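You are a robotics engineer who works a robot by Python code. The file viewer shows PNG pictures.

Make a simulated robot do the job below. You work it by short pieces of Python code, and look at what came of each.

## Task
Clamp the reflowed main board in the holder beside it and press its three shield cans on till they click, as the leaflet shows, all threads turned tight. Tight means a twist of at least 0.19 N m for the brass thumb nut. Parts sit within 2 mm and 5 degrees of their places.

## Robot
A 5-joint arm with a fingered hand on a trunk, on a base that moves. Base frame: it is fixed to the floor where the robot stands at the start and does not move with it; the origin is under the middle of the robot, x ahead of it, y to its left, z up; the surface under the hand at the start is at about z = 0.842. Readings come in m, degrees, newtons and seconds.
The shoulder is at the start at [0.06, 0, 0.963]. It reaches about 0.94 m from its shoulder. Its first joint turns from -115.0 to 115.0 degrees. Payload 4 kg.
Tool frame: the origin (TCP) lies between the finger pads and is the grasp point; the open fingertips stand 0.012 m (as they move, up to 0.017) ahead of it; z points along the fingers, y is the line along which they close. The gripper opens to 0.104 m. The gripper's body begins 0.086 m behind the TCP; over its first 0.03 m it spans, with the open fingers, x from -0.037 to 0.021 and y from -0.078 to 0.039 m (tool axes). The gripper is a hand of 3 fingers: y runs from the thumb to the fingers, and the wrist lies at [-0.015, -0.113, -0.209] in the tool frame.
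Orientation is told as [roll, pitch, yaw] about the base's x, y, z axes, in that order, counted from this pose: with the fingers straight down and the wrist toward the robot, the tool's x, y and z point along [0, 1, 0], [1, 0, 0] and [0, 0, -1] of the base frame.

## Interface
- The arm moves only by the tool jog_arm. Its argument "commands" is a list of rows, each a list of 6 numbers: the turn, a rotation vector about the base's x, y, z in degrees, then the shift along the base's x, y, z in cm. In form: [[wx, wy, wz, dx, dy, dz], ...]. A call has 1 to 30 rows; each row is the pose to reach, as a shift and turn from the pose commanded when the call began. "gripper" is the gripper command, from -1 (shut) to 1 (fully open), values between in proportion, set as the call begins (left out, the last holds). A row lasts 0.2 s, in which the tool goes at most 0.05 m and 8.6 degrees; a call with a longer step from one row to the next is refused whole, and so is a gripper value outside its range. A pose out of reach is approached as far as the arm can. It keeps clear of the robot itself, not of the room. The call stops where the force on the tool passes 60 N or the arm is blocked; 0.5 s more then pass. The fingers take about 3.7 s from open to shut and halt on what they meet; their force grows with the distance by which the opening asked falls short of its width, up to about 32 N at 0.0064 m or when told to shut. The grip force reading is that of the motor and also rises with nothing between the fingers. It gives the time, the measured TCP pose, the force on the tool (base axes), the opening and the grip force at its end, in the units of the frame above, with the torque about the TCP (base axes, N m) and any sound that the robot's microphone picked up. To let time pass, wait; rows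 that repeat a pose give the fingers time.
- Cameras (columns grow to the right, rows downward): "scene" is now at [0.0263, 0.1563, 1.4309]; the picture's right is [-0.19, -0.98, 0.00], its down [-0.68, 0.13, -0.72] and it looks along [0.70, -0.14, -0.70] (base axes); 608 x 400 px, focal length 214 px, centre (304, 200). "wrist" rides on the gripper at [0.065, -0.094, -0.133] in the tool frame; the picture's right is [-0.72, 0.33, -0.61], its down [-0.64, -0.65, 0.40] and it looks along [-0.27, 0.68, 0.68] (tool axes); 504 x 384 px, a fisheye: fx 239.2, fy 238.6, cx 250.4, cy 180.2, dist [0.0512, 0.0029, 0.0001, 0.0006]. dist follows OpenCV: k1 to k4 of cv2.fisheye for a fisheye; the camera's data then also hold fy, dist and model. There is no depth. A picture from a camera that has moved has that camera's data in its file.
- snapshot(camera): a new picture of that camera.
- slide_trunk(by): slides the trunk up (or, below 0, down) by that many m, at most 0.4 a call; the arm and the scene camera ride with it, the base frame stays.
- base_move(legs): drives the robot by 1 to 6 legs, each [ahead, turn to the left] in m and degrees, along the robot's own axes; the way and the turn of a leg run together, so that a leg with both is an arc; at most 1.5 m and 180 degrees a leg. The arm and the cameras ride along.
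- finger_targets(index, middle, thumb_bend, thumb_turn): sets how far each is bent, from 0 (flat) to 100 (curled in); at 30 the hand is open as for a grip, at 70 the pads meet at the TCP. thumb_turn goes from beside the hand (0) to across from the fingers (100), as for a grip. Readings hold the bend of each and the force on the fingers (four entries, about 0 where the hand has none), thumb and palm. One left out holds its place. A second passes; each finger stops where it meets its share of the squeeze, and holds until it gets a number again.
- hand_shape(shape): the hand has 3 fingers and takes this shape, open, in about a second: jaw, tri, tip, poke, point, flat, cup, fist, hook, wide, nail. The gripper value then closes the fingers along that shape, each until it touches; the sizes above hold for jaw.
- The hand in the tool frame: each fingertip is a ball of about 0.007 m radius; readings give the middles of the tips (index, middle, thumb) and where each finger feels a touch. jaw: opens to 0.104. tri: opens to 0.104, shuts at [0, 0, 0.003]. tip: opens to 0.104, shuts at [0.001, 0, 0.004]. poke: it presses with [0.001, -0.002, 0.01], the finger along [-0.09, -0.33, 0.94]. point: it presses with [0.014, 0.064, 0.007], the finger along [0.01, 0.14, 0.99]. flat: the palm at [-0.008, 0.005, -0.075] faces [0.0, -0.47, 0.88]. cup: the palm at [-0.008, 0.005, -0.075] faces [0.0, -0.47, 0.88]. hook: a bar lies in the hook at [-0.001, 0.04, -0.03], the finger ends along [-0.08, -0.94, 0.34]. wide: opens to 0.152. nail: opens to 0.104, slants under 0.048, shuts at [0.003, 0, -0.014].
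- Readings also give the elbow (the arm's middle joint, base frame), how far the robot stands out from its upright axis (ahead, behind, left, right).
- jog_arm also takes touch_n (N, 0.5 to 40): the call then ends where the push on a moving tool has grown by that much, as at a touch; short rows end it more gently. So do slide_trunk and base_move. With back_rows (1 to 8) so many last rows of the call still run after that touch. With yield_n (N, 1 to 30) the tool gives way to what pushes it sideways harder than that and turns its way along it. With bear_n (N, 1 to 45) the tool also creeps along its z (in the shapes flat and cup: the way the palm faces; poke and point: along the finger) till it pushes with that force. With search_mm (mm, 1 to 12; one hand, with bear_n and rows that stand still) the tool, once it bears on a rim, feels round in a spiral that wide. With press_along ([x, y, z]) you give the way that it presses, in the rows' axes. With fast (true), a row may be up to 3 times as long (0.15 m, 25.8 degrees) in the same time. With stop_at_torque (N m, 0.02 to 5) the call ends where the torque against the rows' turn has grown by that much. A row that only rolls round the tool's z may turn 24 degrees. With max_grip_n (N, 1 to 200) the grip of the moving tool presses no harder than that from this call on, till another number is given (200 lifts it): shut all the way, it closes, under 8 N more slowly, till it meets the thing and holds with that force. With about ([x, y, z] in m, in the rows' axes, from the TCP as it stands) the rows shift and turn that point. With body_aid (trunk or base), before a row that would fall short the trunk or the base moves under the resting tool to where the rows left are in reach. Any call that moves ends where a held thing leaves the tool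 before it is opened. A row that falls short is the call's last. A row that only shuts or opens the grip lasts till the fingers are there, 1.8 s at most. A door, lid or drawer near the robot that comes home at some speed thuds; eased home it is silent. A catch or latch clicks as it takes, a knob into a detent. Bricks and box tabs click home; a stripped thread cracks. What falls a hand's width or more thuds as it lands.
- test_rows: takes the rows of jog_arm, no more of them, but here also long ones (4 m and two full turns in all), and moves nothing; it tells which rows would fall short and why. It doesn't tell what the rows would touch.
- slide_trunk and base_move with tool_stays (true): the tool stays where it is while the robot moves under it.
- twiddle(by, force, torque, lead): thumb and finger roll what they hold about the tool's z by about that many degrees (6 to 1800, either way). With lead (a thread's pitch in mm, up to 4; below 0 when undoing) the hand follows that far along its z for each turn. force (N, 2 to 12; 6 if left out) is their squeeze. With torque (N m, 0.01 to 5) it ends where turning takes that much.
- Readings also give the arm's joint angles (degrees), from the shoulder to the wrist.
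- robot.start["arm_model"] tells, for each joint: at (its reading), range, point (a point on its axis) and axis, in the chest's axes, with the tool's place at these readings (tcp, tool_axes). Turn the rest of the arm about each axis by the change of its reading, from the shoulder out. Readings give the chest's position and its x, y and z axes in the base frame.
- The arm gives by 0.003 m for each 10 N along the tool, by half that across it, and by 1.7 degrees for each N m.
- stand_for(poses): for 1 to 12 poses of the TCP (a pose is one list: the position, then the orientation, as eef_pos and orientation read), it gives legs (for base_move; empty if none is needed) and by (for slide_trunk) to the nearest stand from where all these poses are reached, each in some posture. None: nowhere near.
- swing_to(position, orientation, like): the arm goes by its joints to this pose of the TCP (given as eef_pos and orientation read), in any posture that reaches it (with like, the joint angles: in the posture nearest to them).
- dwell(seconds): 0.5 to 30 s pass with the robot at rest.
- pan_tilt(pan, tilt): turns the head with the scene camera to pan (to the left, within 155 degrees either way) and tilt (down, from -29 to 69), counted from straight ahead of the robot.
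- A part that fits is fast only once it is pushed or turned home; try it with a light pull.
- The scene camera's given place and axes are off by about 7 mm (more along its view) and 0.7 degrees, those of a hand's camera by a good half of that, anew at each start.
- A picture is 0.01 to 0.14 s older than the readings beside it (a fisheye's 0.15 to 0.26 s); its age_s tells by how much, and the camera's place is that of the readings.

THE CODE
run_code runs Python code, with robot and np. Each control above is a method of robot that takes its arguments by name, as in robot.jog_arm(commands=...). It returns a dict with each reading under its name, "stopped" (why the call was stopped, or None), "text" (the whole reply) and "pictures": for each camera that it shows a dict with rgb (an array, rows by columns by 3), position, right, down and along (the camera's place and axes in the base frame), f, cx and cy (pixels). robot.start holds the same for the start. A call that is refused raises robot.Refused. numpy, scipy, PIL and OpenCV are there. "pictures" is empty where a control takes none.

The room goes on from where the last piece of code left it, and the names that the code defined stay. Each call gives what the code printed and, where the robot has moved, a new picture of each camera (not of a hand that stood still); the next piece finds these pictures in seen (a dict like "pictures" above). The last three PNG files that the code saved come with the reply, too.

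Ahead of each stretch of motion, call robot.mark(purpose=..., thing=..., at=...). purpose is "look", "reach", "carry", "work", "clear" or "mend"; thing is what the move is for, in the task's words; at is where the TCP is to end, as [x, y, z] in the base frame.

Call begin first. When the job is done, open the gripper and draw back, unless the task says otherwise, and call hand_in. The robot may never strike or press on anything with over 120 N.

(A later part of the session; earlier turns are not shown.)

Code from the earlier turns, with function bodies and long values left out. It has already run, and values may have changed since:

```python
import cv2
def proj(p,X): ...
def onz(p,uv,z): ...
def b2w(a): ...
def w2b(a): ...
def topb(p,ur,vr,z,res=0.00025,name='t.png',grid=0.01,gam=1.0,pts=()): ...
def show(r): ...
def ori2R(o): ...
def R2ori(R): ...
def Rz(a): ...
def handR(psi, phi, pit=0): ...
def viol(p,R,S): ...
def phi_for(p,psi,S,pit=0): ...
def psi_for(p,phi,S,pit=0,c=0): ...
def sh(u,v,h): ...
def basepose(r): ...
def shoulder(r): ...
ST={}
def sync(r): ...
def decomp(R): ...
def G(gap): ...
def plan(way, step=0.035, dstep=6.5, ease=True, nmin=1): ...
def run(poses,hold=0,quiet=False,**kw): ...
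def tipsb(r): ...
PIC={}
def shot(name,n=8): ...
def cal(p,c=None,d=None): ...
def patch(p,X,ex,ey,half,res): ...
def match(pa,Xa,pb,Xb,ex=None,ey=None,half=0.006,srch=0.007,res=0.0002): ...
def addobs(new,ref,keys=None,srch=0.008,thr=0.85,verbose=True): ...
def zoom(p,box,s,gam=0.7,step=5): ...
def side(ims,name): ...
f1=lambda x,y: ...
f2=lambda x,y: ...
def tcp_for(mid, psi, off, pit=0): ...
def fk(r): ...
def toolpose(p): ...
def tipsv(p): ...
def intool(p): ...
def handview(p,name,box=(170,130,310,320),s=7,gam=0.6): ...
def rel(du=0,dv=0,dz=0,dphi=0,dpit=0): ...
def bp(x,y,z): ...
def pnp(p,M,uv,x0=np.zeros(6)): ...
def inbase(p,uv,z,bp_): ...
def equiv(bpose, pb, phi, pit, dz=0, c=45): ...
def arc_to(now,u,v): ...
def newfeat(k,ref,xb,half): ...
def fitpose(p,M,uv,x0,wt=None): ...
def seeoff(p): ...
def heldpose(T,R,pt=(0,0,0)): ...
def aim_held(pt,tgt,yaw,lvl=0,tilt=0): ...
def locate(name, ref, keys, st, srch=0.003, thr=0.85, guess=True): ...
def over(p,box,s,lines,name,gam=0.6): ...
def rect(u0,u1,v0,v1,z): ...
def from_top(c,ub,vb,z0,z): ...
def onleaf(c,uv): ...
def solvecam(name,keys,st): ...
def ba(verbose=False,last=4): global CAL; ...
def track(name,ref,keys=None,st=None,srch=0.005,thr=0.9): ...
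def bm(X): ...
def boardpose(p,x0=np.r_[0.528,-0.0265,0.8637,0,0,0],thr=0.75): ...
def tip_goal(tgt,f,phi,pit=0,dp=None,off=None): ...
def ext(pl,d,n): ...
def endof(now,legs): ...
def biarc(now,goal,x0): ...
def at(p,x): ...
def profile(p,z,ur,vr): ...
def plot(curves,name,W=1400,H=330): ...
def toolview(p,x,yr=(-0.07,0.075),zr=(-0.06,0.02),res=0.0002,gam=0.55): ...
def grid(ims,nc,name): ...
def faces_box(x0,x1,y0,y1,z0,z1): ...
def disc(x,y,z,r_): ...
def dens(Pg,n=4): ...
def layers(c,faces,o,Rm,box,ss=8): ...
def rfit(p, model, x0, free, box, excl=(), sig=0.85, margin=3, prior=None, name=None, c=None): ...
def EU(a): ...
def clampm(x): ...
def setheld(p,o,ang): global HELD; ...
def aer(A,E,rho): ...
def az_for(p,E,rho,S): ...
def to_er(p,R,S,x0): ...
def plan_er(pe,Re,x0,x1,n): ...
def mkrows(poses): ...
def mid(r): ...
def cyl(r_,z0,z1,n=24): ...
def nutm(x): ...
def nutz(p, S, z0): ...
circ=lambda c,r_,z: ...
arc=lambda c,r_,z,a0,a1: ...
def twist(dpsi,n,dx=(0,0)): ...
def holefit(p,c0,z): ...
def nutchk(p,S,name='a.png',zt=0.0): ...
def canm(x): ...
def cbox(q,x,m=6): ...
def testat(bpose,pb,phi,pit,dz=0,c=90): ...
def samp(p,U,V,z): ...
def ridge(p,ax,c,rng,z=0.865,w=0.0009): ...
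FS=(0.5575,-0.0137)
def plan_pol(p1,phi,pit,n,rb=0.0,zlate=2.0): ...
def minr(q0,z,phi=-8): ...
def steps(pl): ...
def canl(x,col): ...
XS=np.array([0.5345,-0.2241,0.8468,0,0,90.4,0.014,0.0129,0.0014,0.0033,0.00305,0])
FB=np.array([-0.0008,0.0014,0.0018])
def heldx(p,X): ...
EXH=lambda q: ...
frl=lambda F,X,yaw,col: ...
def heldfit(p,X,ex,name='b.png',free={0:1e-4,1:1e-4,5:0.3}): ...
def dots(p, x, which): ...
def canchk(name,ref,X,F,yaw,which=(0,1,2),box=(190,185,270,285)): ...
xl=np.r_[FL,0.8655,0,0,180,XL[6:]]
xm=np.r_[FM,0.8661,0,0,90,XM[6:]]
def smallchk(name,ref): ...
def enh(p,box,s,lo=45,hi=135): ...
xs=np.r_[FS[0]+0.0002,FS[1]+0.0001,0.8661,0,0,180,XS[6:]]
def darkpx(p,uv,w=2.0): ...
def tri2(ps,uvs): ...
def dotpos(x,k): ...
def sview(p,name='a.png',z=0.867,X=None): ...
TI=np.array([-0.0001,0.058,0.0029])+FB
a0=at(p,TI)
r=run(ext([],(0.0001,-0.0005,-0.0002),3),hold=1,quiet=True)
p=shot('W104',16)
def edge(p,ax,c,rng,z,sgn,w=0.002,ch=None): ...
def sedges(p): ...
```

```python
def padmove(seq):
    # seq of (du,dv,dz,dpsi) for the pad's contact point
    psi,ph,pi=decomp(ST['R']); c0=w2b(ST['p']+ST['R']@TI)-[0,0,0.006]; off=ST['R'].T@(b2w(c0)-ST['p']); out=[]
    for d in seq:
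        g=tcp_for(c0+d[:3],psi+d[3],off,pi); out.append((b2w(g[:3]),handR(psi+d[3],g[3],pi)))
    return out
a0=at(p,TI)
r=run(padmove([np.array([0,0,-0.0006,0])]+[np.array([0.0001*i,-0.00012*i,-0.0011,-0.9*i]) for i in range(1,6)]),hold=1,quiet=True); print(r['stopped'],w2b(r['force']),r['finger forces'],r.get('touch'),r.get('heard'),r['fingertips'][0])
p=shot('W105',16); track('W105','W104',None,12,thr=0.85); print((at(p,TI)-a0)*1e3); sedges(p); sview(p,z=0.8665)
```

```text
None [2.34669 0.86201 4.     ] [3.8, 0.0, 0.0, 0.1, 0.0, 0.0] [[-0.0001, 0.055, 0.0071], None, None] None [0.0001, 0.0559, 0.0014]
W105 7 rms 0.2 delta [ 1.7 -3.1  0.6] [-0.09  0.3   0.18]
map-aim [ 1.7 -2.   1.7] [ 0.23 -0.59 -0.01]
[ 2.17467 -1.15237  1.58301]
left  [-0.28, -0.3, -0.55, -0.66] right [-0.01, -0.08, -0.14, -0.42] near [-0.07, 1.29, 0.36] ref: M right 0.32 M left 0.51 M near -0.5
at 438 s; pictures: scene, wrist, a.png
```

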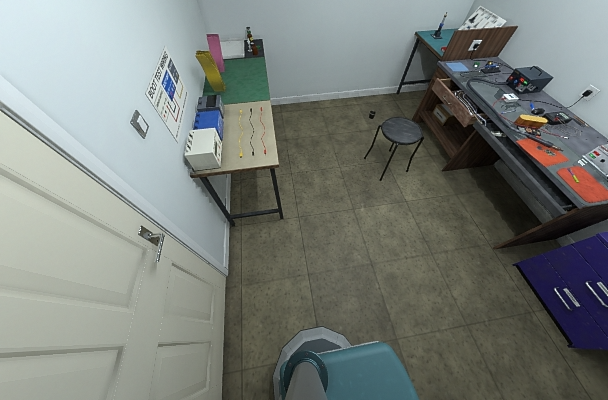

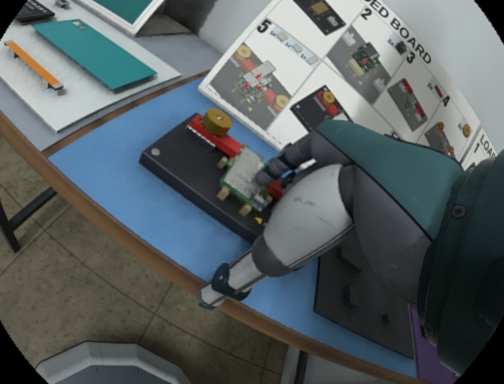

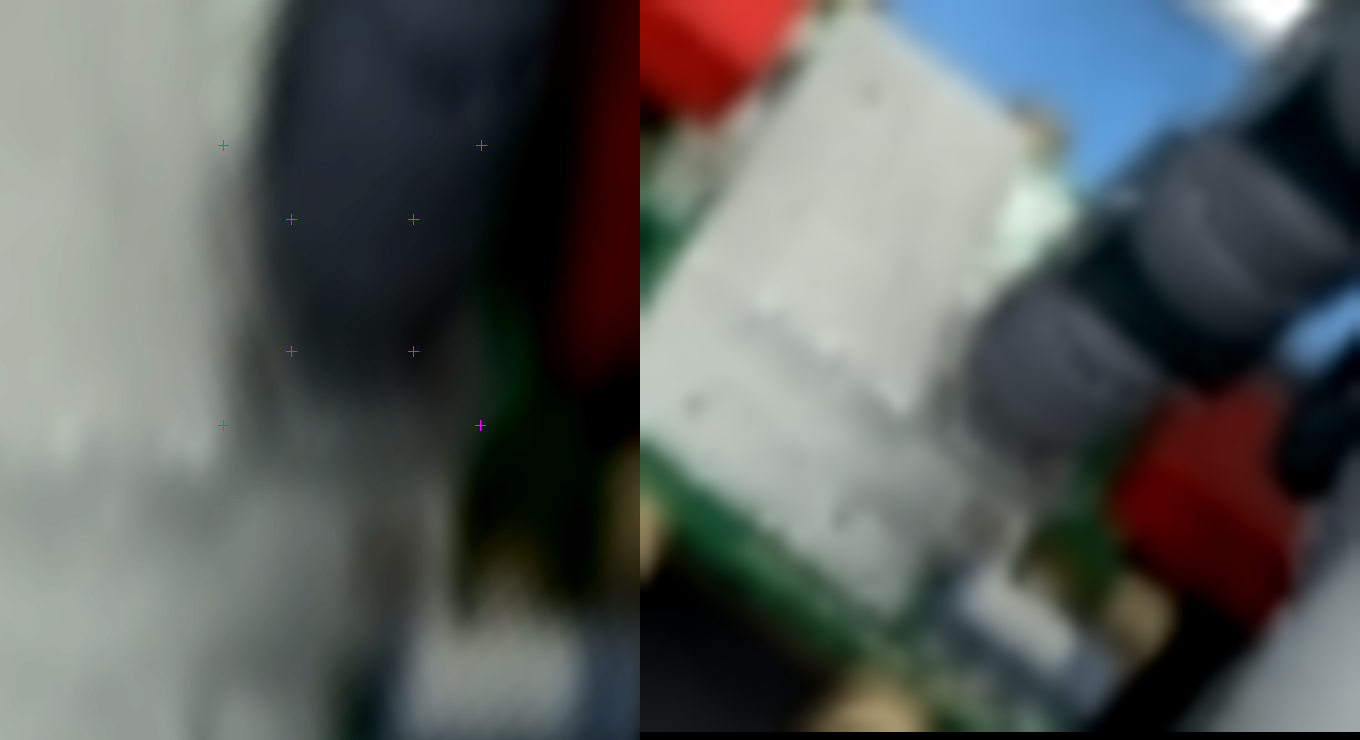

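```python
r=run(ext([],(0.0007,0,0.004),3),quiet=True); show(r)
p=shot('W106',16); track('W106','W105',None,12,thr=0.85); print(at(p,TI)); sedges(p); sview(p,z=0.8665)
```

```text
stop None t 438.9 tcp(b) [ 0.50289 -0.01296  0.8781 ] ori [8.2, -9.1, 18.5] F(b) [ 0.1  0.1 -0.7] M [0.01, 0.03, -0.02]
 gap 0.0962 gf 0.0 bend [32.0, 93.0, 33.0, 97.0] ff [0.1, 0.0, 0.0, 0.0, 0.0, 0.1] tips [[-0.0004, 0.0559, 0.0026], [-0.0093, -0.0041, -0.0478], [0.0001, -0.0595, 0.0021]]
 q [79.7, 87.6, 0.0, 129.5, 0.0, -83.8, 11.1] chest(b) [ 0.20739 -0.15263  1.3904 ] head 90.45 [0.2454, -0.0881, 107.1]
   joints allow a turn about the tool's z of : [0.0, 0.0]
W106 7 rms 0.21 delta [ 0.6 -3.3 -0.4] [-0.01  0.03  0.19]
map-aim [ 0.1 -1.8 -1.1] [ 0.16 -0.07  0.11]
[ 0.56441 -0.01433  0.88167]
left  [0.37, 0.58, 0.95, 1.32] right [-0.17, 0.19, 0.49, 0.68] near [-1.11, -1.12, -1.14] ref: M right 0.35 M left 0.39 M near -0.29
at 439 s; pictures: scene, wrist, a.png
```

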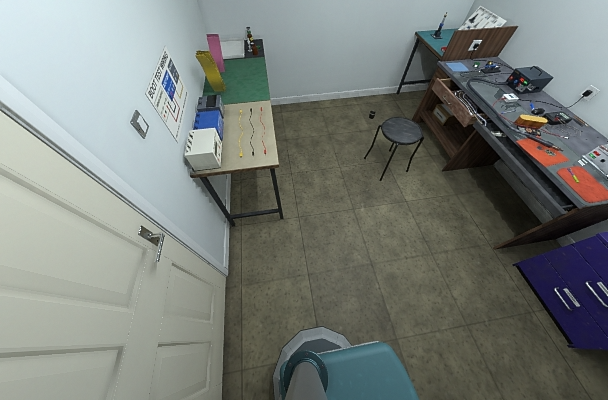

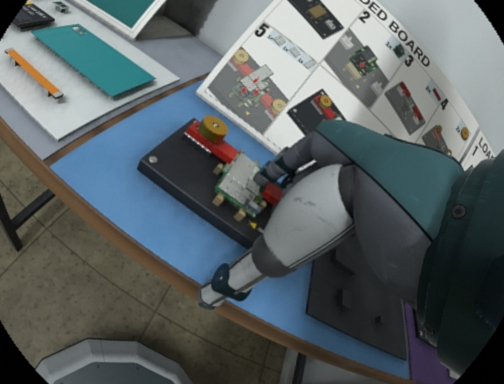

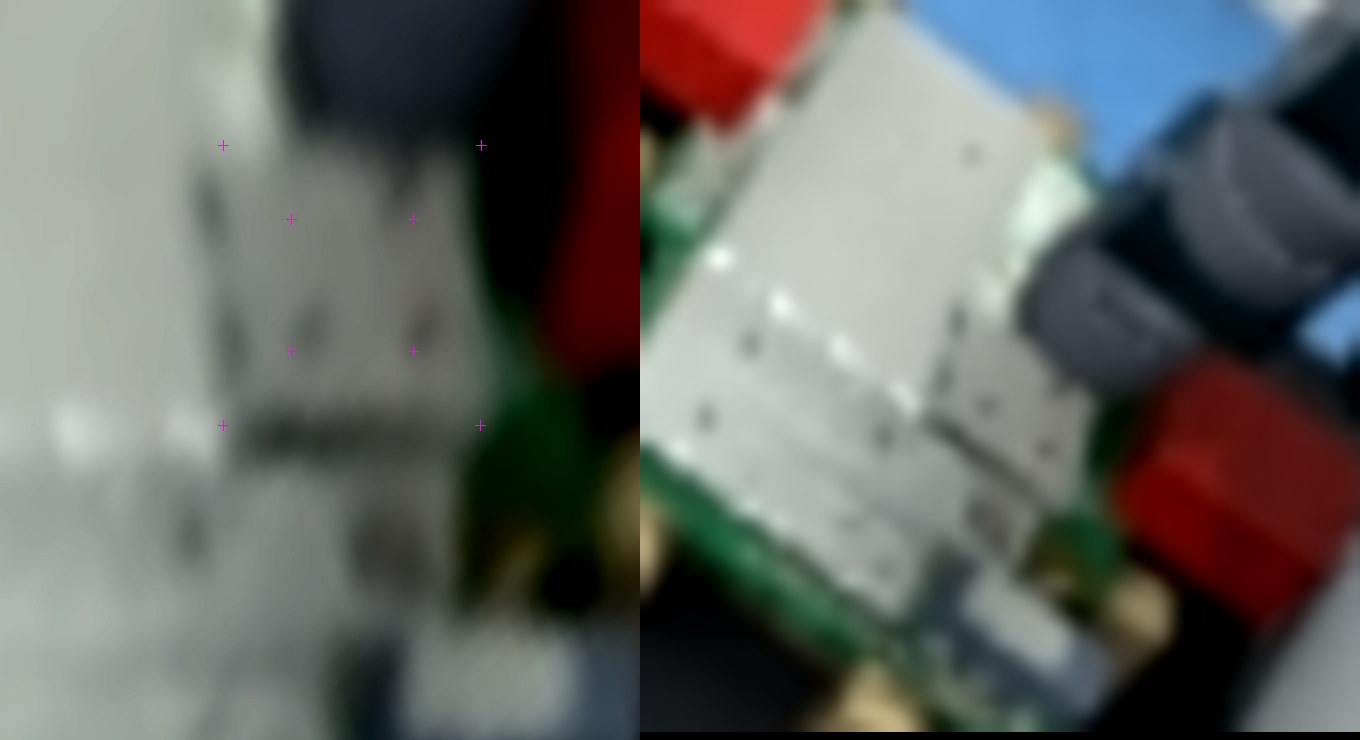

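```python
NCO=FB+[-0.005,0.0015,0.0075]; dp=np.array([0.0003,-0.0018,0.0003])
NC=np.array([0,0.0267,0.0041])+NCO
g=tip_goal([0.5685,-0.0178,0.8715],0,-8,0.8,dp=dp,off=NC); print(g)
u0=w2b(ST['p'])
pl=plan([(u0[0]+0.008,u0[1],u0[2]+0.008,-8,6),(g[0],g[1],g[2]+0.004,g[3],g[4]),g],step=0.0035,dstep=3); print(len(pl))
r=run(pl,hold=1,gripper=G(0.04),touch_n=4); NC=np.array(r['fingertips'][0])+NCO
def spose(p,z=0.867,x0=None,ks=(0,1,2,3)):
    X=np.r_[FS,z,0,0,180,XS[6:]]; X0=X if x0 is None else X+np.r_[x0[0],x0[1],0,0,0,x0[2],np.zeros(6)]; c=cal(p)
    A_=np.array([w2b(dotpos(X,k))[:2]-FS for k in ks]); B_=np.array([w2b(onz(c,darkpx(p,proj(c,dotpos(X0,k)),1.4),z))[:2]-FS for k in ks])
    a_,b_=A_-A_.mean(0),B_-B_.mean(0); th=np.arctan2((a_[:,0]*b_[:,1]-a_[:,1]*b_[:,0]).sum(),(a_*b_).sum()); M=np.array([[np.cos(th),-np.sin(th)],[np.sin(th),np.cos(th)]]); t=B_.mean(0)-M@A_.mean(0)
    ref=np.array([w2b(onz(c,darkpx(p,proj(c,dotpos(Xr,k)),1.3),0.8658))[:2]-w2b(dotpos(Xr,k))[:2] for Xr,k in ((xl,0),(xl,1),(xl,2),(xl,3),(xm,0),(xm,2),(xm,3))])
    print('small',(t*1e3).round(2),'yaw',np.degrees(th).round(1),'res',(np.abs(B_-A_@M.T-t).max(1)*1e3).round(2),'ref',(np.median(ref,0)*1e3).round(2)); return np.r_[t,np.degrees(th)]
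p=shot('W107',16); track('W107','W100',None,12,thr=0.85); print(at(p,NC)); s0=spose(p,x0=(0.0002,0,6)); sview(p)
```

```text
(np.float64(0.5384329936844945), np.float64(-0.011921866577614864), np.float64(0.8848621434190205), -8, 0.8)
14
stop None t 442.3 tcp(b) [ 0.53759 -0.01073  0.8843 ] ori [8.1, -0.8, 16.1] F(b) [-0.1 -0.2 -0.2] M [-0.01, -0.01, 0.02]
 gap 0.0399 gf 0.0 bend [55.0, 93.0, 55.0, 100.0] ff [0.0, 0.0, 0.1, 0.0, 0.1, 0.1] tips [[0.0, 0.027, 0.004], [-0.0093, -0.0041, -0.0478], [0.0003, -0.0278, 0.0026]]
 q [80.5, 78.3, 0.0, 127.8, 0.0, -64.6, 13.1] chest(b) [ 0.20739 -0.15263  1.3904 ] head 90.44 [0.2454, -0.0881, 107.1]
   joints allow a turn about the tool's z of : [0.0, 0.0]
 aim [ 0.53843 -0.01192  0.88486] [-0.38 -8.    0.8 ] is [-0.6 -8.1  0.8]
W107 10 rms 0.23 delta [ 1.2 -2.8 -0.9] [0.01 0.07 0.13]
map-aim [ 0.5 -1.5 -0.4] [ 0.25  0.04 -0.01]
[ 0.56897 -0.01747  0.87087]
small [0.54 0.15] yaw 5.8 res [0.67 0.81 1.61 0.14] ref [-0.14  0.73]
at 442 s; pictures: scene, wrist, a.png
```

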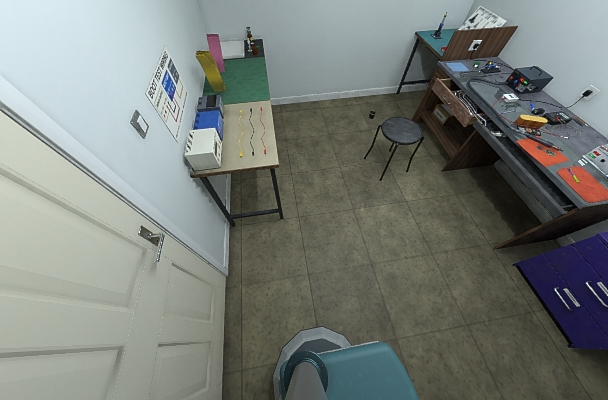

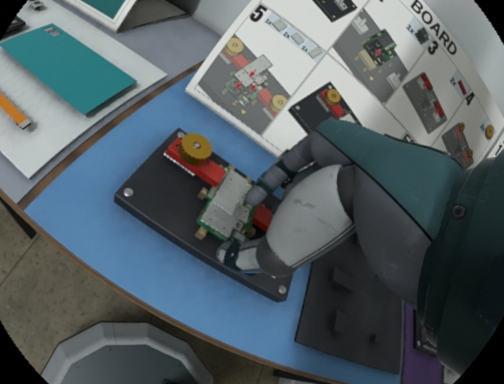

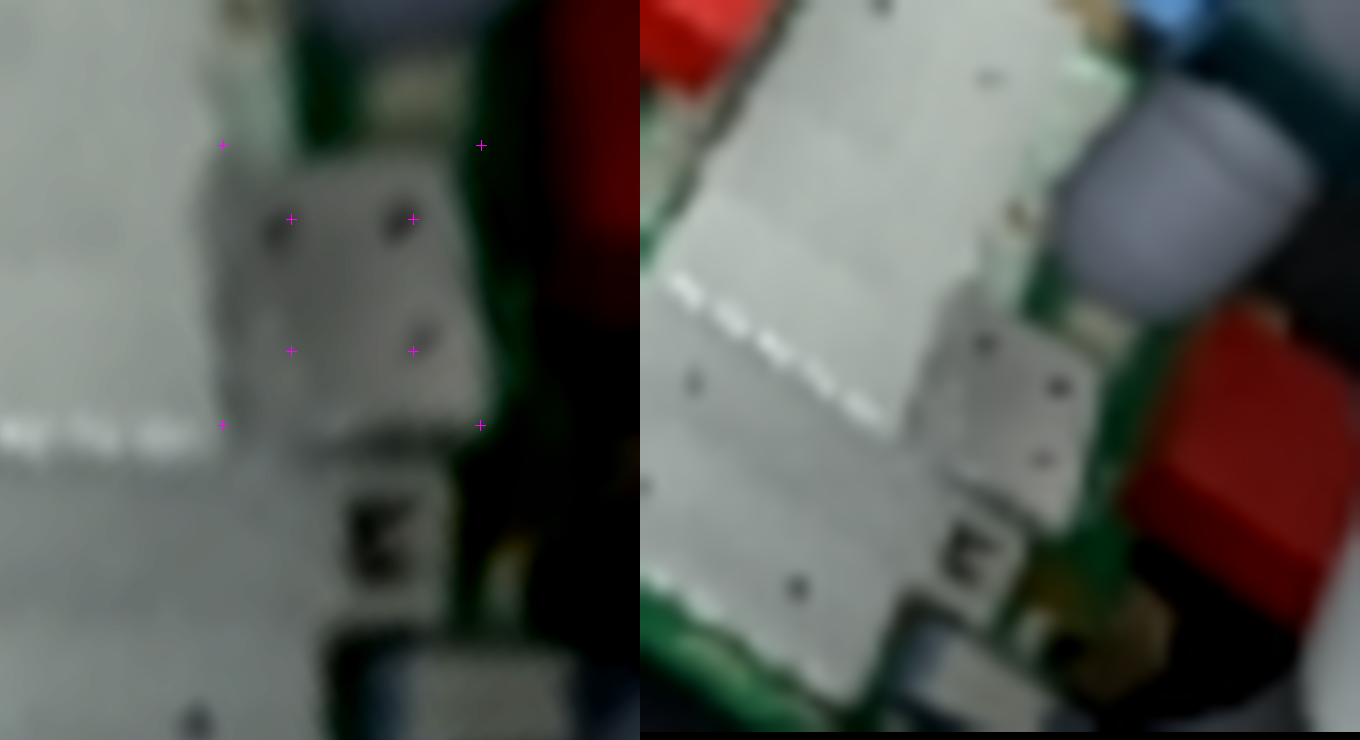

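```python
def sedges(p,z=0.867):
    us=np.array([0.5525,0.555,0.5575,0.56]); R_=np.array([edge(p,'v',-0.0201,(u,u+0.0025),z,1,ch=0) for u in us]); L_=np.array([edge(p,'v',-0.0072,(u,u+0.0025),0.866,1) for u in us])
    kr,kl=np.polyfit(us+0.00125-FS[0],R_*1e-3,1),np.polyfit(us+0.00125-FS[0],L_*1e-3,1)
    print('right',R_,'yaw %.1f mid %.2f'%(np.degrees(kr[0]),kr[1]*1e3),'left',L_,'yaw %.1f mid %.2f'%(np.degrees(kl[0]),kl[1]*1e3),'tiny right',edge(p,'v',-0.0196,(0.544,0.549),0.865,1,ch=2))
sedges(p)
r=run(ext(ext([],(-0.0004,-0.0001,-0.0016),3),(-0.001,0,0),3),hold=1,touch_n=3,quiet=True); print(r['stopped'],w2b(r['force']),r['finger forces'],r.get('touch'),r['fingertips'][0])
p=shot('W108',16); track('W108','W107',None,12,thr=0.85); print(at(p,NC)); sedges(p); side([sview(PIC['W107'],None),sview(p,None)],'a.png')
```

```text
right [-0.33  0.09  0.37  0.74] yaw 8.0 mid 0.22 left [0.23 0.47 0.57 0.94] yaw 5.1 mid 0.55 tiny right 0.31
None [ 0.29692 -0.40229 -0.3    ] [0.1, 0.0, 0.0, 0.0, 0.0, 0.0] None [0.0, 0.027, 0.004]
W108 10 rms 0.24 delta [ 1.2 -2.8  1. ] [0.08 0.09 0.22]
map-aim [ 0.2 -1.5 -0.1] [ 0.27  0.12 -0.09]
[ 0.56449 -0.01778  0.86634]
right [-0.38  0.14  0.5   0.64] yaw 7.8 mid 0.22 left [ 0.48  0.37  0.54 -0.12] yaw -3.7 mid 0.32 tiny right 0.56
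at 444 s; pictures: scene, wrist, a.png
```

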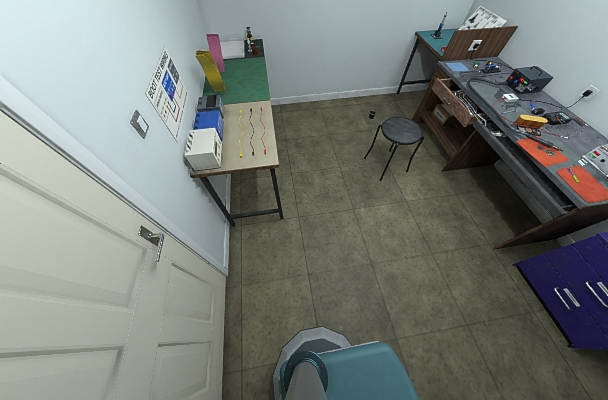

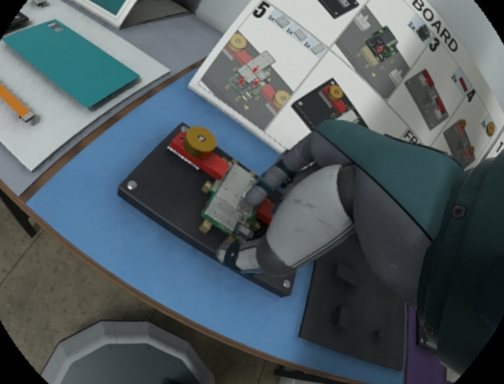

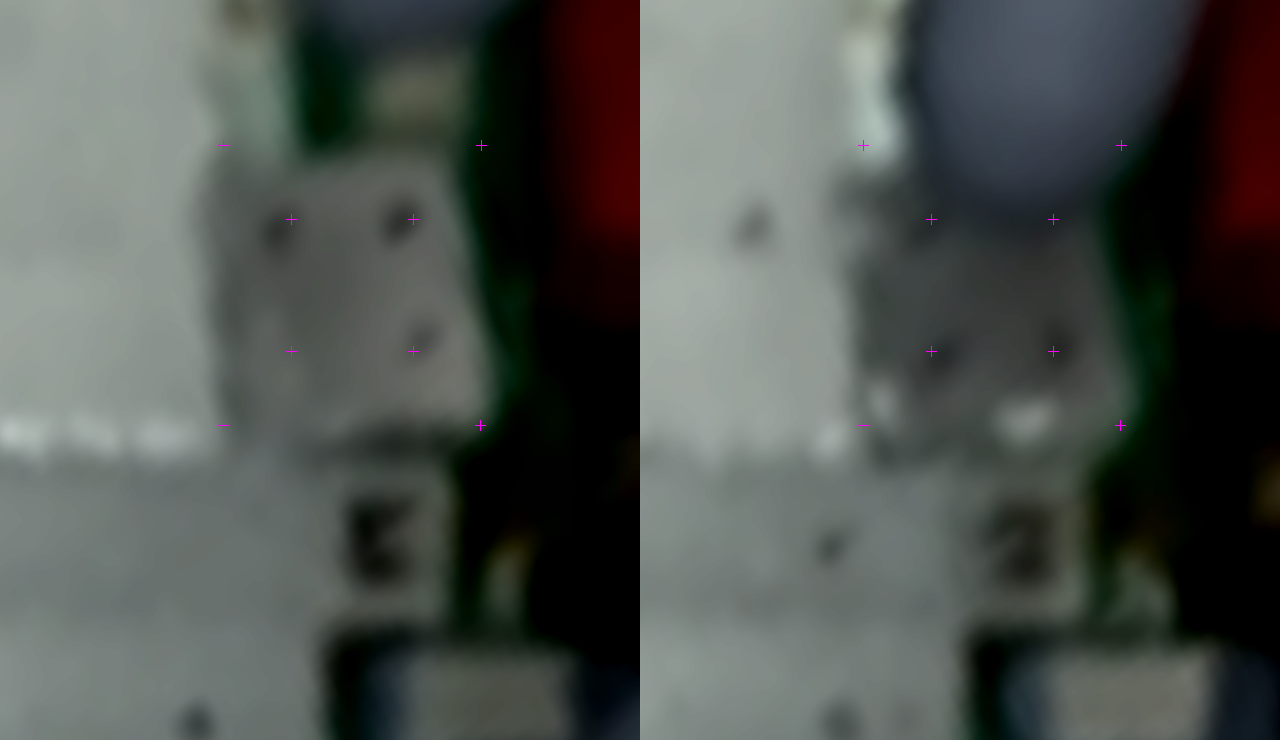

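```python
def nudge(d,n,name,ref):
    r=run(ext([],np.array(d)/n,n),hold=1,touch_n=4,quiet=True); print(r['stopped'],w2b(r['force']),r['finger forces'],r.get('touch'),r['fingertips'][0],r.get('heard'))
    p=shot(name,16); track(name,ref,None,12,thr=0.85); print(at(p,NC)); sedges(p); side([sview(PIC[ref],None),sview(p,None)],'a.png'); return p
p=nudge((-0.0013,0.0005,-0.0003),2,'W109','W108')
```

```text
None [-0.79499  0.13411  0.6    ] [0.3, 0.0, 0.1, 0.0, 0.0, 0.0] None [0.0, 0.027, 0.004] None
W109 10 rms 0.21 delta [ 1.  -2.8 -1.2] [-0.02  0.07  0.2 ]
map-aim [ 0.6 -2.   0. ] [ 0.29  0.08 -0.16]
[ 0.5636  -0.01772  0.86615]
right [-0.18  0.16  0.45  0.42] yaw 4.8 mid 0.21 left [-0.18  0.08  0.28  1.07] yaw 9.1 mid 0.31 tiny right 0.46
at 445 s; pictures: scene, wrist, a.png
```

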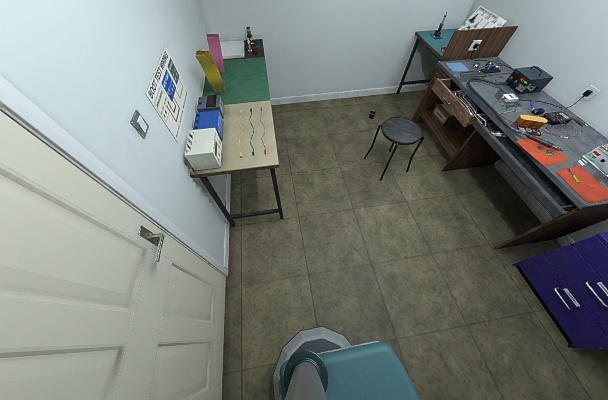

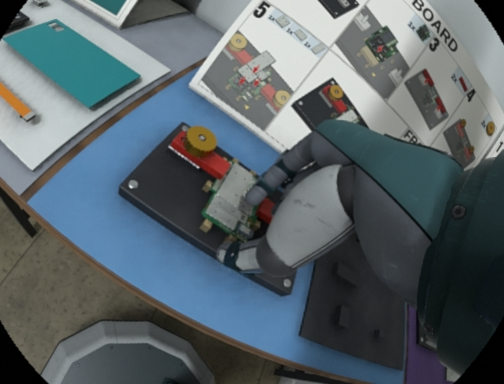

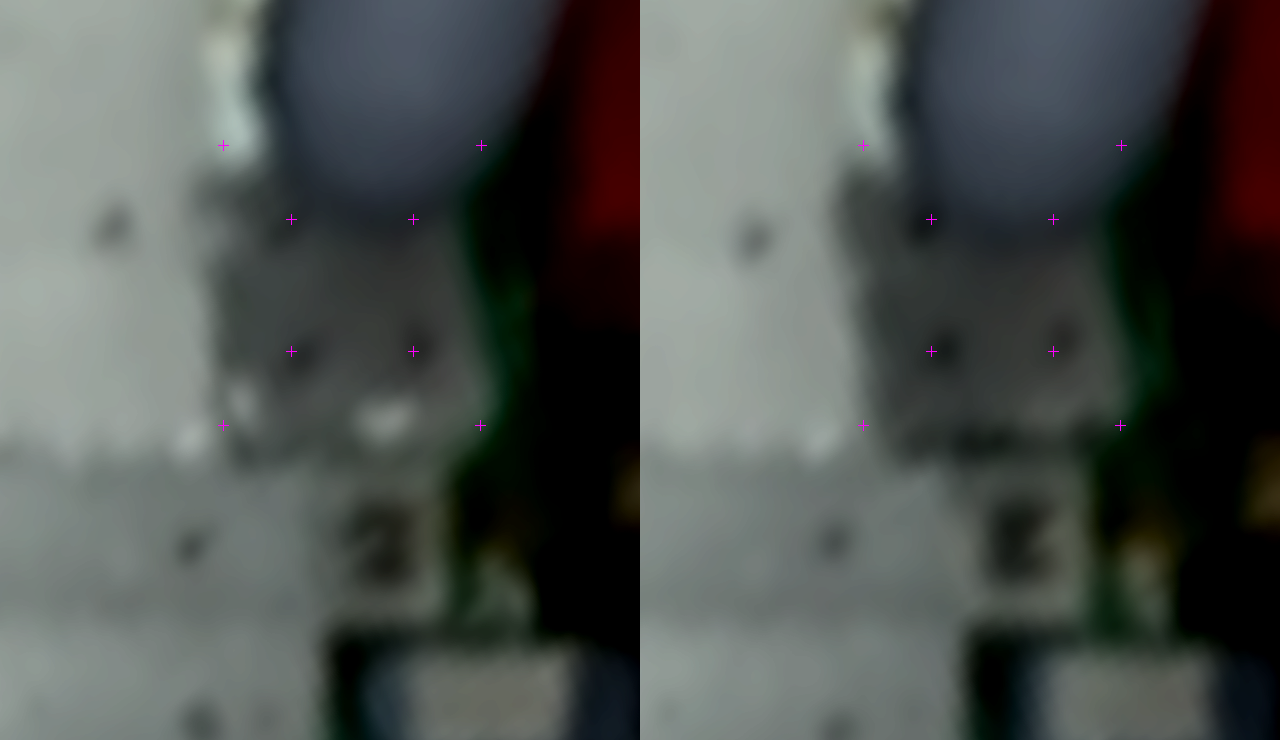

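```python
p=nudge((-0.0013,0.0004,-0.0001),2,'W110','W109')
```

```text
None [-0.19156  0.05747  0.4    ] [0.6, 0.0, 0.0, 0.0, 0.0, 0.1] [[0.003, 0.0285, 0.0118], None, None] [0.0, 0.027, 0.004] None
W110 10 rms 0.24 delta [ 1.  -2.2  0.8] [0.11 0.04 0.1 ]
map-aim [ 0.4 -2.2  0.3] [ 0.36  0.05 -0.27]
[ 0.56209 -0.01749  0.86636]
right [-0.3   0.23  0.47  0.34] yaw 5.0 mid 0.18 left [-0.04  0.14  0.69  0.46] yaw 4.7 mid 0.31 tiny right 0.5
at 446 s; pictures: scene, wrist, a.png
```

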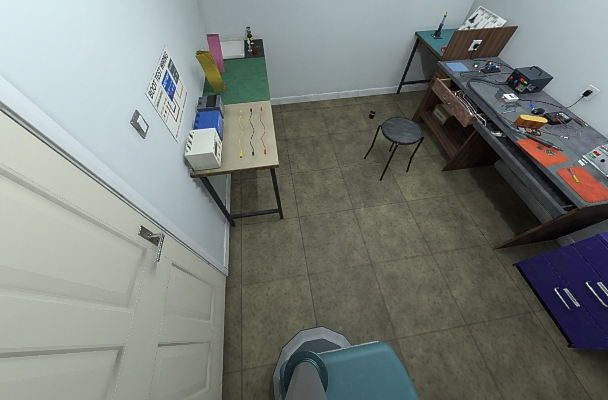

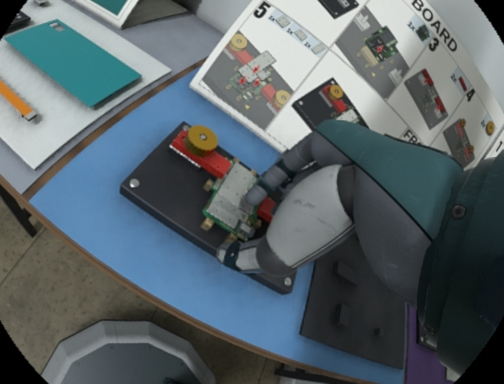

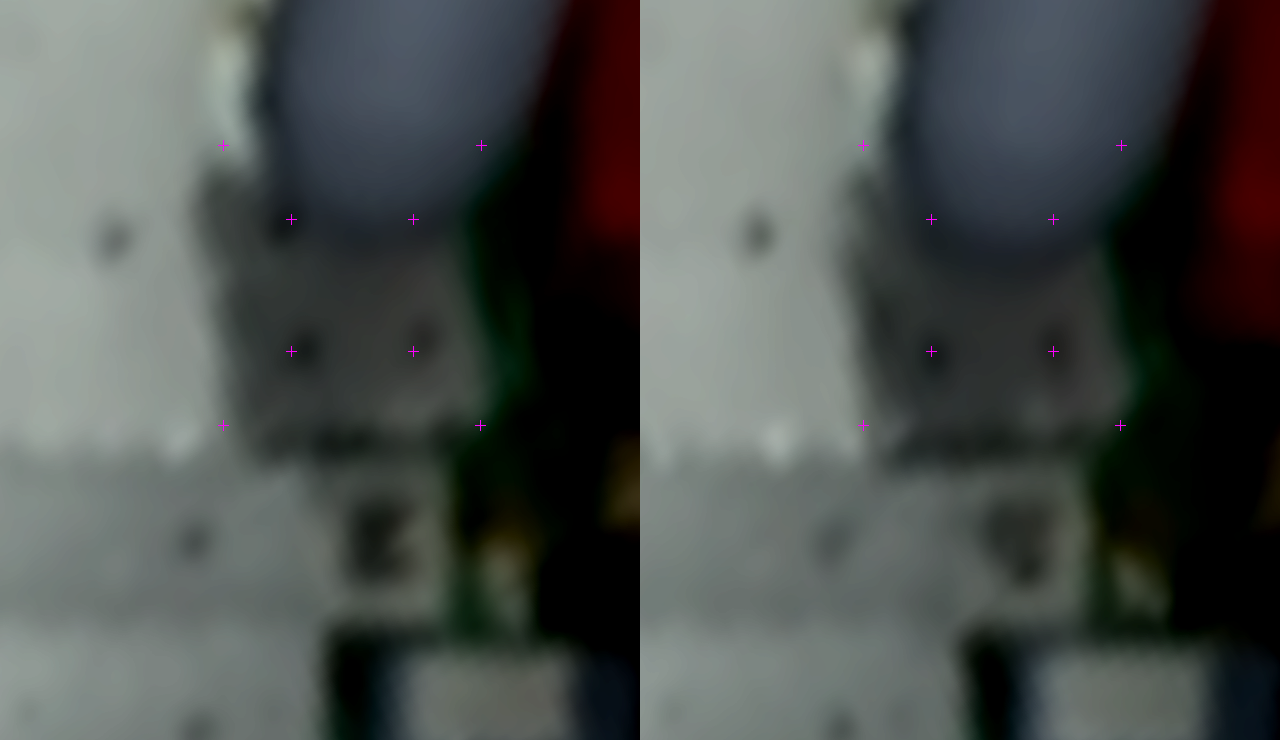

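```python
pl=ext(ext(ext(ext([],(0.0012,-0.0002,0.0003),1),(0.0014,-0.0002,0),2),(0,0,-0.00075),2),(-0.0009,0.0001,0),3)
r=run(pl,hold=1,touch_n=4,quiet=True); print(r['stopped'],w2b(r['force']),r['finger forces'],r.get('touch'),r['fingertips'][0])
p=shot('W111',16); track('W111','W110',None,12,thr=0.85); print(at(p,NC)); sedges(p); side([sview(PIC['W110'],None),sview(p,None)],'a.png')
```

```text
None [0.45019 0.80457 1.1    ] [1.0, 0.0, 0.0, 0.0, 0.1, 0.0] [[-0.0022, 0.0279, 0.0113], None, None] [0.0006, 0.0277, 0.0041]
W111 10 rms 0.23 delta [ 1.6 -3.5  1.1] [0.09 0.04 0.13]
map-aim [ 0.4 -2.3  0.1] [ 0.29  0.05 -0.23]
[ 0.56339 -0.01791  0.86498]
right [0.32 0.64 0.88 0.95] yaw 4.9 mid 0.70 left [ 0.15  0.23 -0.34  0.52] yaw 1.2 mid 0.14 tiny right 0.51
at 448 s; pictures: scene, wrist, a.png
```

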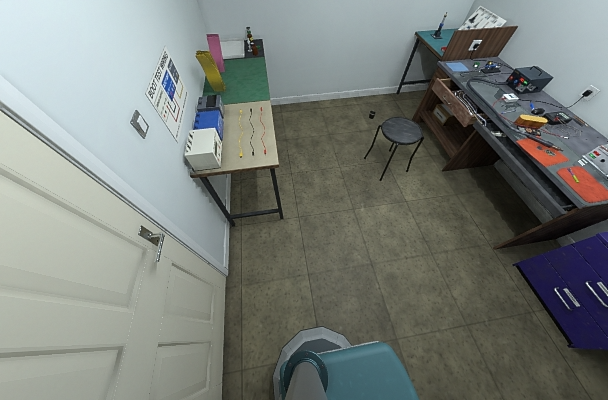

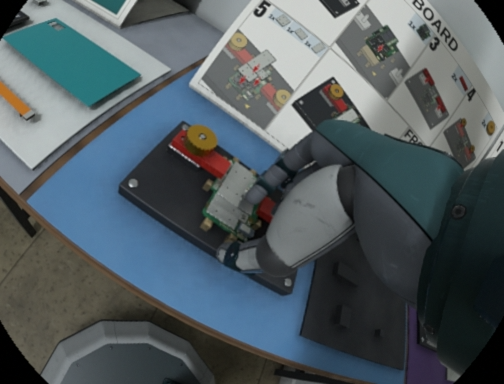

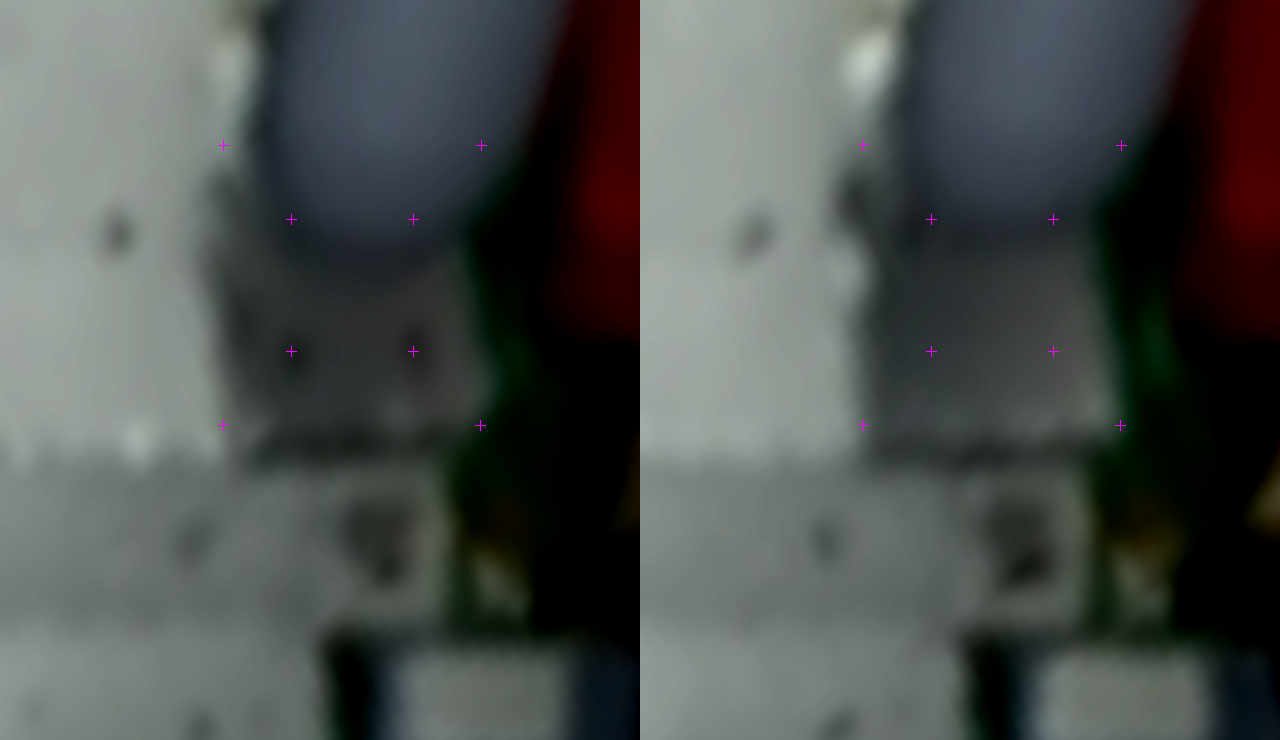

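```python
p=PIC['W111']; sview(p,'a.png'); sedges(p)
from PIL import Image
Image.fromarray(np.clip(p['rgb'],0,255).astype(np.uint8)).resize((1008,768),Image.LANCZOS).save('b.png')
```

```text
right [0.32 0.64 0.88 0.95] yaw 4.9 mid 0.70 left [ 0.15  0.23 -0.34  0.52] yaw 1.2 mid 0.14 tiny right 0.51
at 448 s; pictures: a.png, b.png
```

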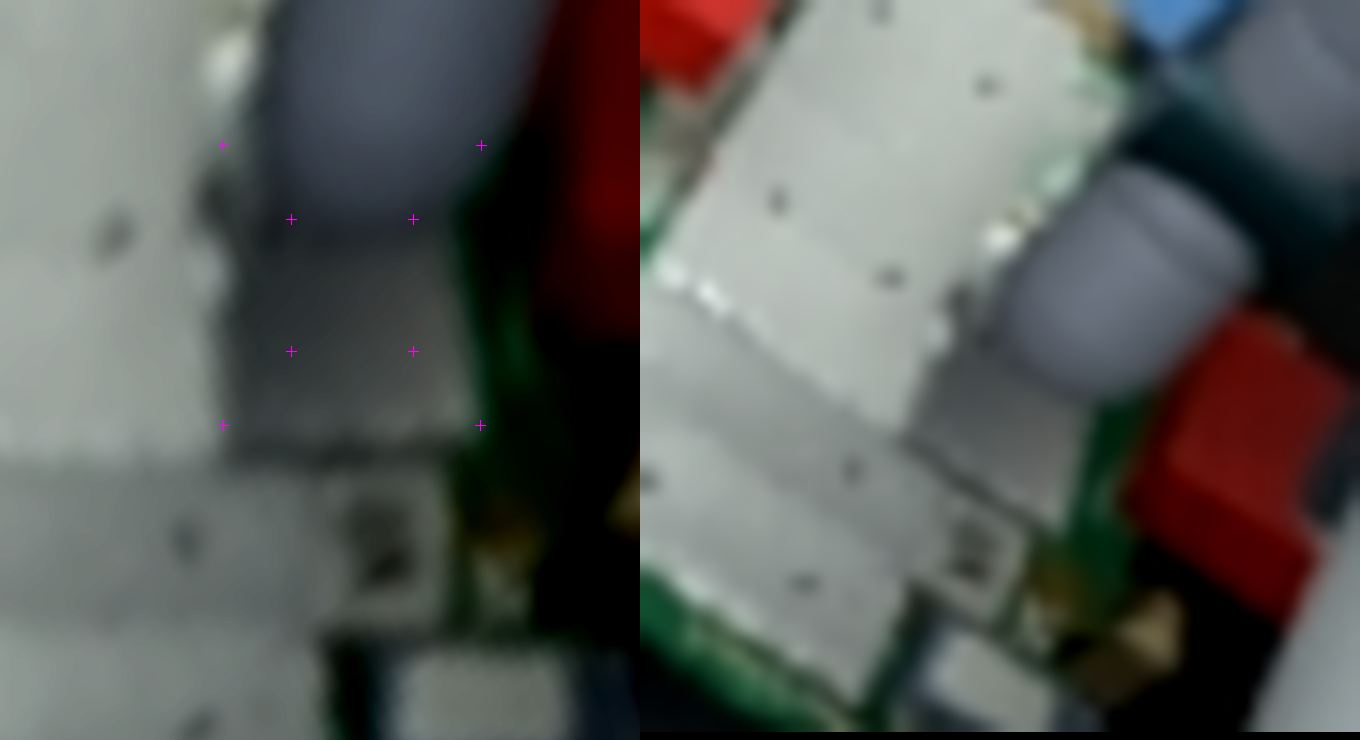

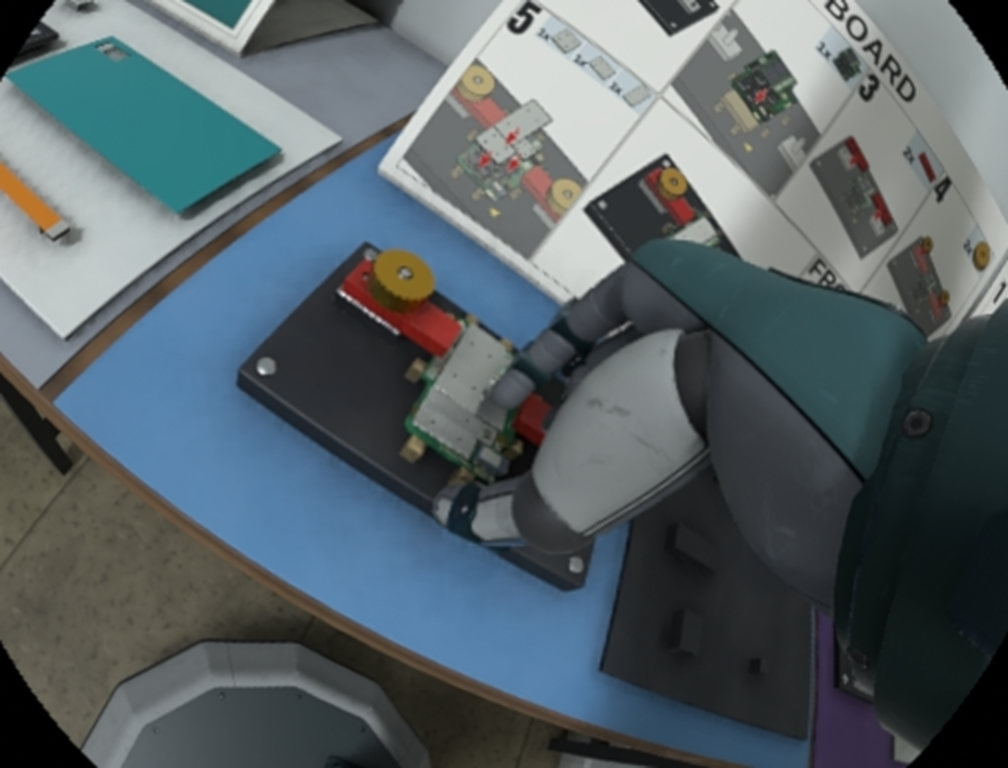

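```python
p=nudge((-0.0008,0,0),2,'W112','W111')
```

```text
None [ 1.22601 -0.78543  2.4    ] [3.4, 0.1, 0.0, 0.0, 0.0, 0.0] [[-0.0021, 0.0284, 0.0119], None, None] [0.0006, 0.0277, 0.0041] None
W112 10 rms 0.21 delta [ 1.5 -3.7 -0.1] [-0.02  0.14  0.12]
map-aim [ 0.9 -2.  -0.1] [ 0.35 -0.07 -0.23]
[ 0.56312 -0.01763  0.86478]
right [0.39 0.55 0.72 0.51] yaw 1.2 mid 0.54 left [0.28 0.29 0.68 0.88] yaw 5.0 mid 0.53 tiny right 0.4
at 449 s; pictures: scene, wrist, a.png
```

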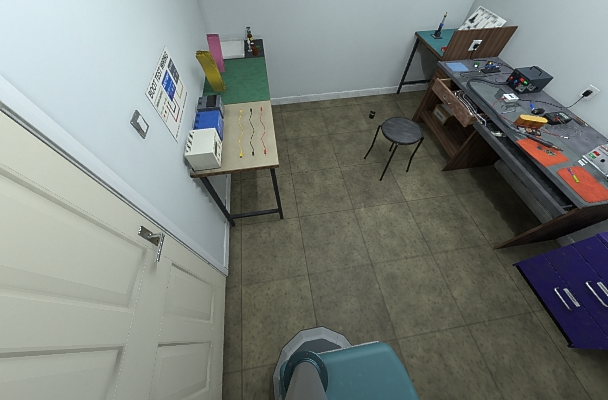

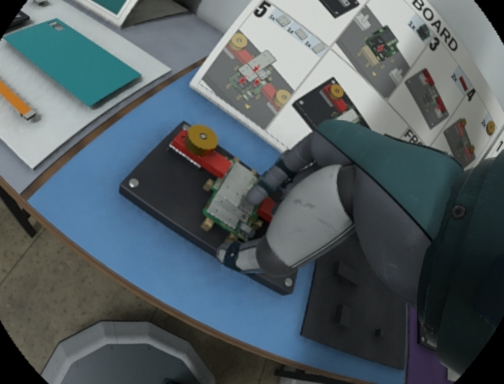

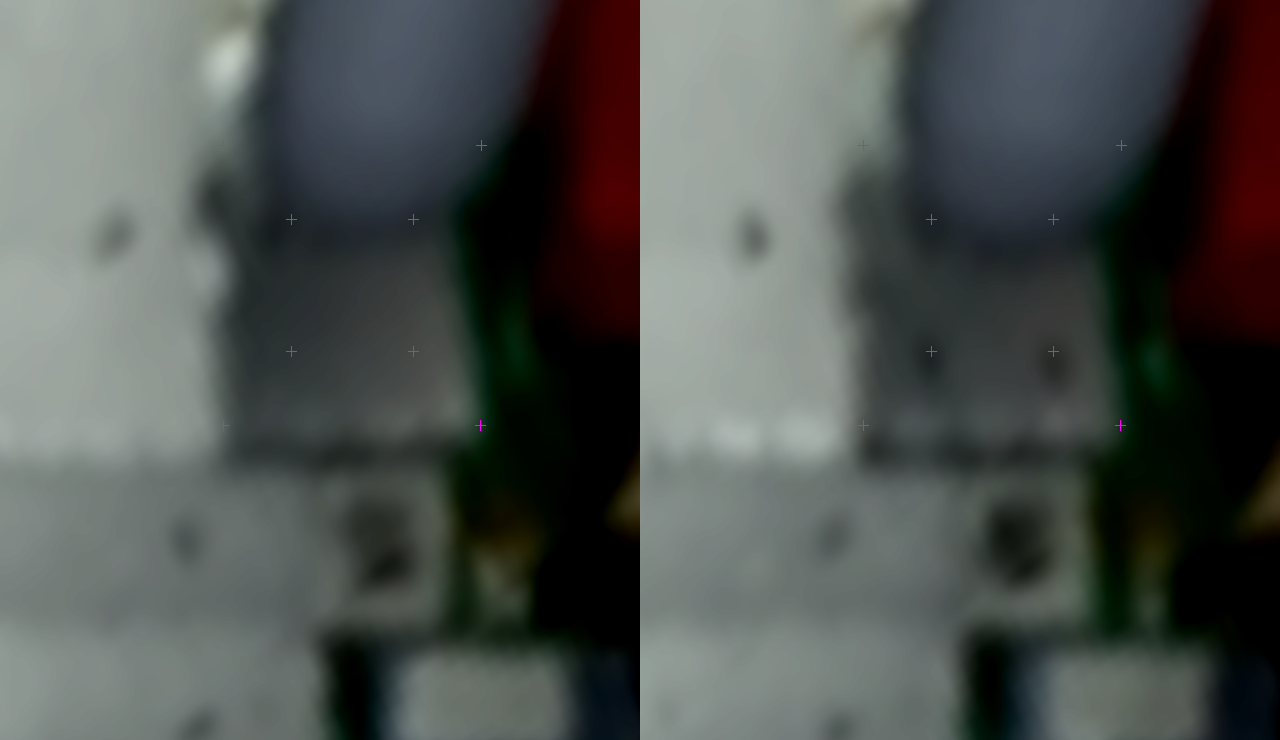

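```python
p=PIC['W112']; c=cal(p)
for k in range(4): print(k,w2b(dotpos(xs,k)))
print(xs)
for z in (0.867,0.8663,0.8658):
    X=xs.copy(); X[2]=z
    out=[]
    for k in range(4):
        d=w2b(dotpos(X,k))
        if d[0]<FS[0]:
            X0=X.copy(); X0[2]=0.8663
            out.append(((w2b(onz(c,darkpx(p,proj(c,dotpos(X0,k)),1.4),z))-d)[:2]*1e3).round(2))
    print(z,out)
ref=np.array([w2b(onz(c,darkpx(p,proj(c,dotpos(Xr,k)),1.3),0.8658))[:2]-w2b(dotpos(Xr,k))[:2] for Xr,k in ((xl,0),(xl,1),(xl,2),(xl,3),(xm,0),(xm,1),(xm,2),(xm,3))]); print((ref*1e3).round(2))
print(w2b(c['position']) if isinstance(c,dict) else c)
sview(p,'a.png')
T,R=toolpose(p); print(w2b(T+R@(np.array(p['r']['touch'][0])+FB)))
```

```text
0 [ 0.561   -0.01055  0.8661 ]
1 [ 0.561   -0.01665  0.8661 ]
2 [ 0.5544  -0.01055  0.8661 ]
3 [ 0.5544  -0.01665  0.8661 ]
[  0.5577   -0.0136    0.8661    0.        0.      180.        0.014     0.0129    0.0014    0.0033    0.00305   0.     ]
0.867 [array([-0.43,  0.24]), array([-0.7 ,  0.11])]
0.8663 [array([0.13, 0.05]), array([-0.14, -0.11])]
0.8658 [array([ 0.53, -0.08]), array([ 0.26, -0.26])]
[[ 0.17  1.6 ]
 [ 0.29  0.35]
 [ 0.07  0.9 ]
 [-0.09  0.53]
 [ 0.47  0.66]
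 [-0.03  0.33]
 [-0.01  0.62]
 [-0.15  0.39]]
[0.43583 0.02904 1.01484]
[ 0.56303 -0.0147   0.86481]
at 449 s; pictures: a.png
```

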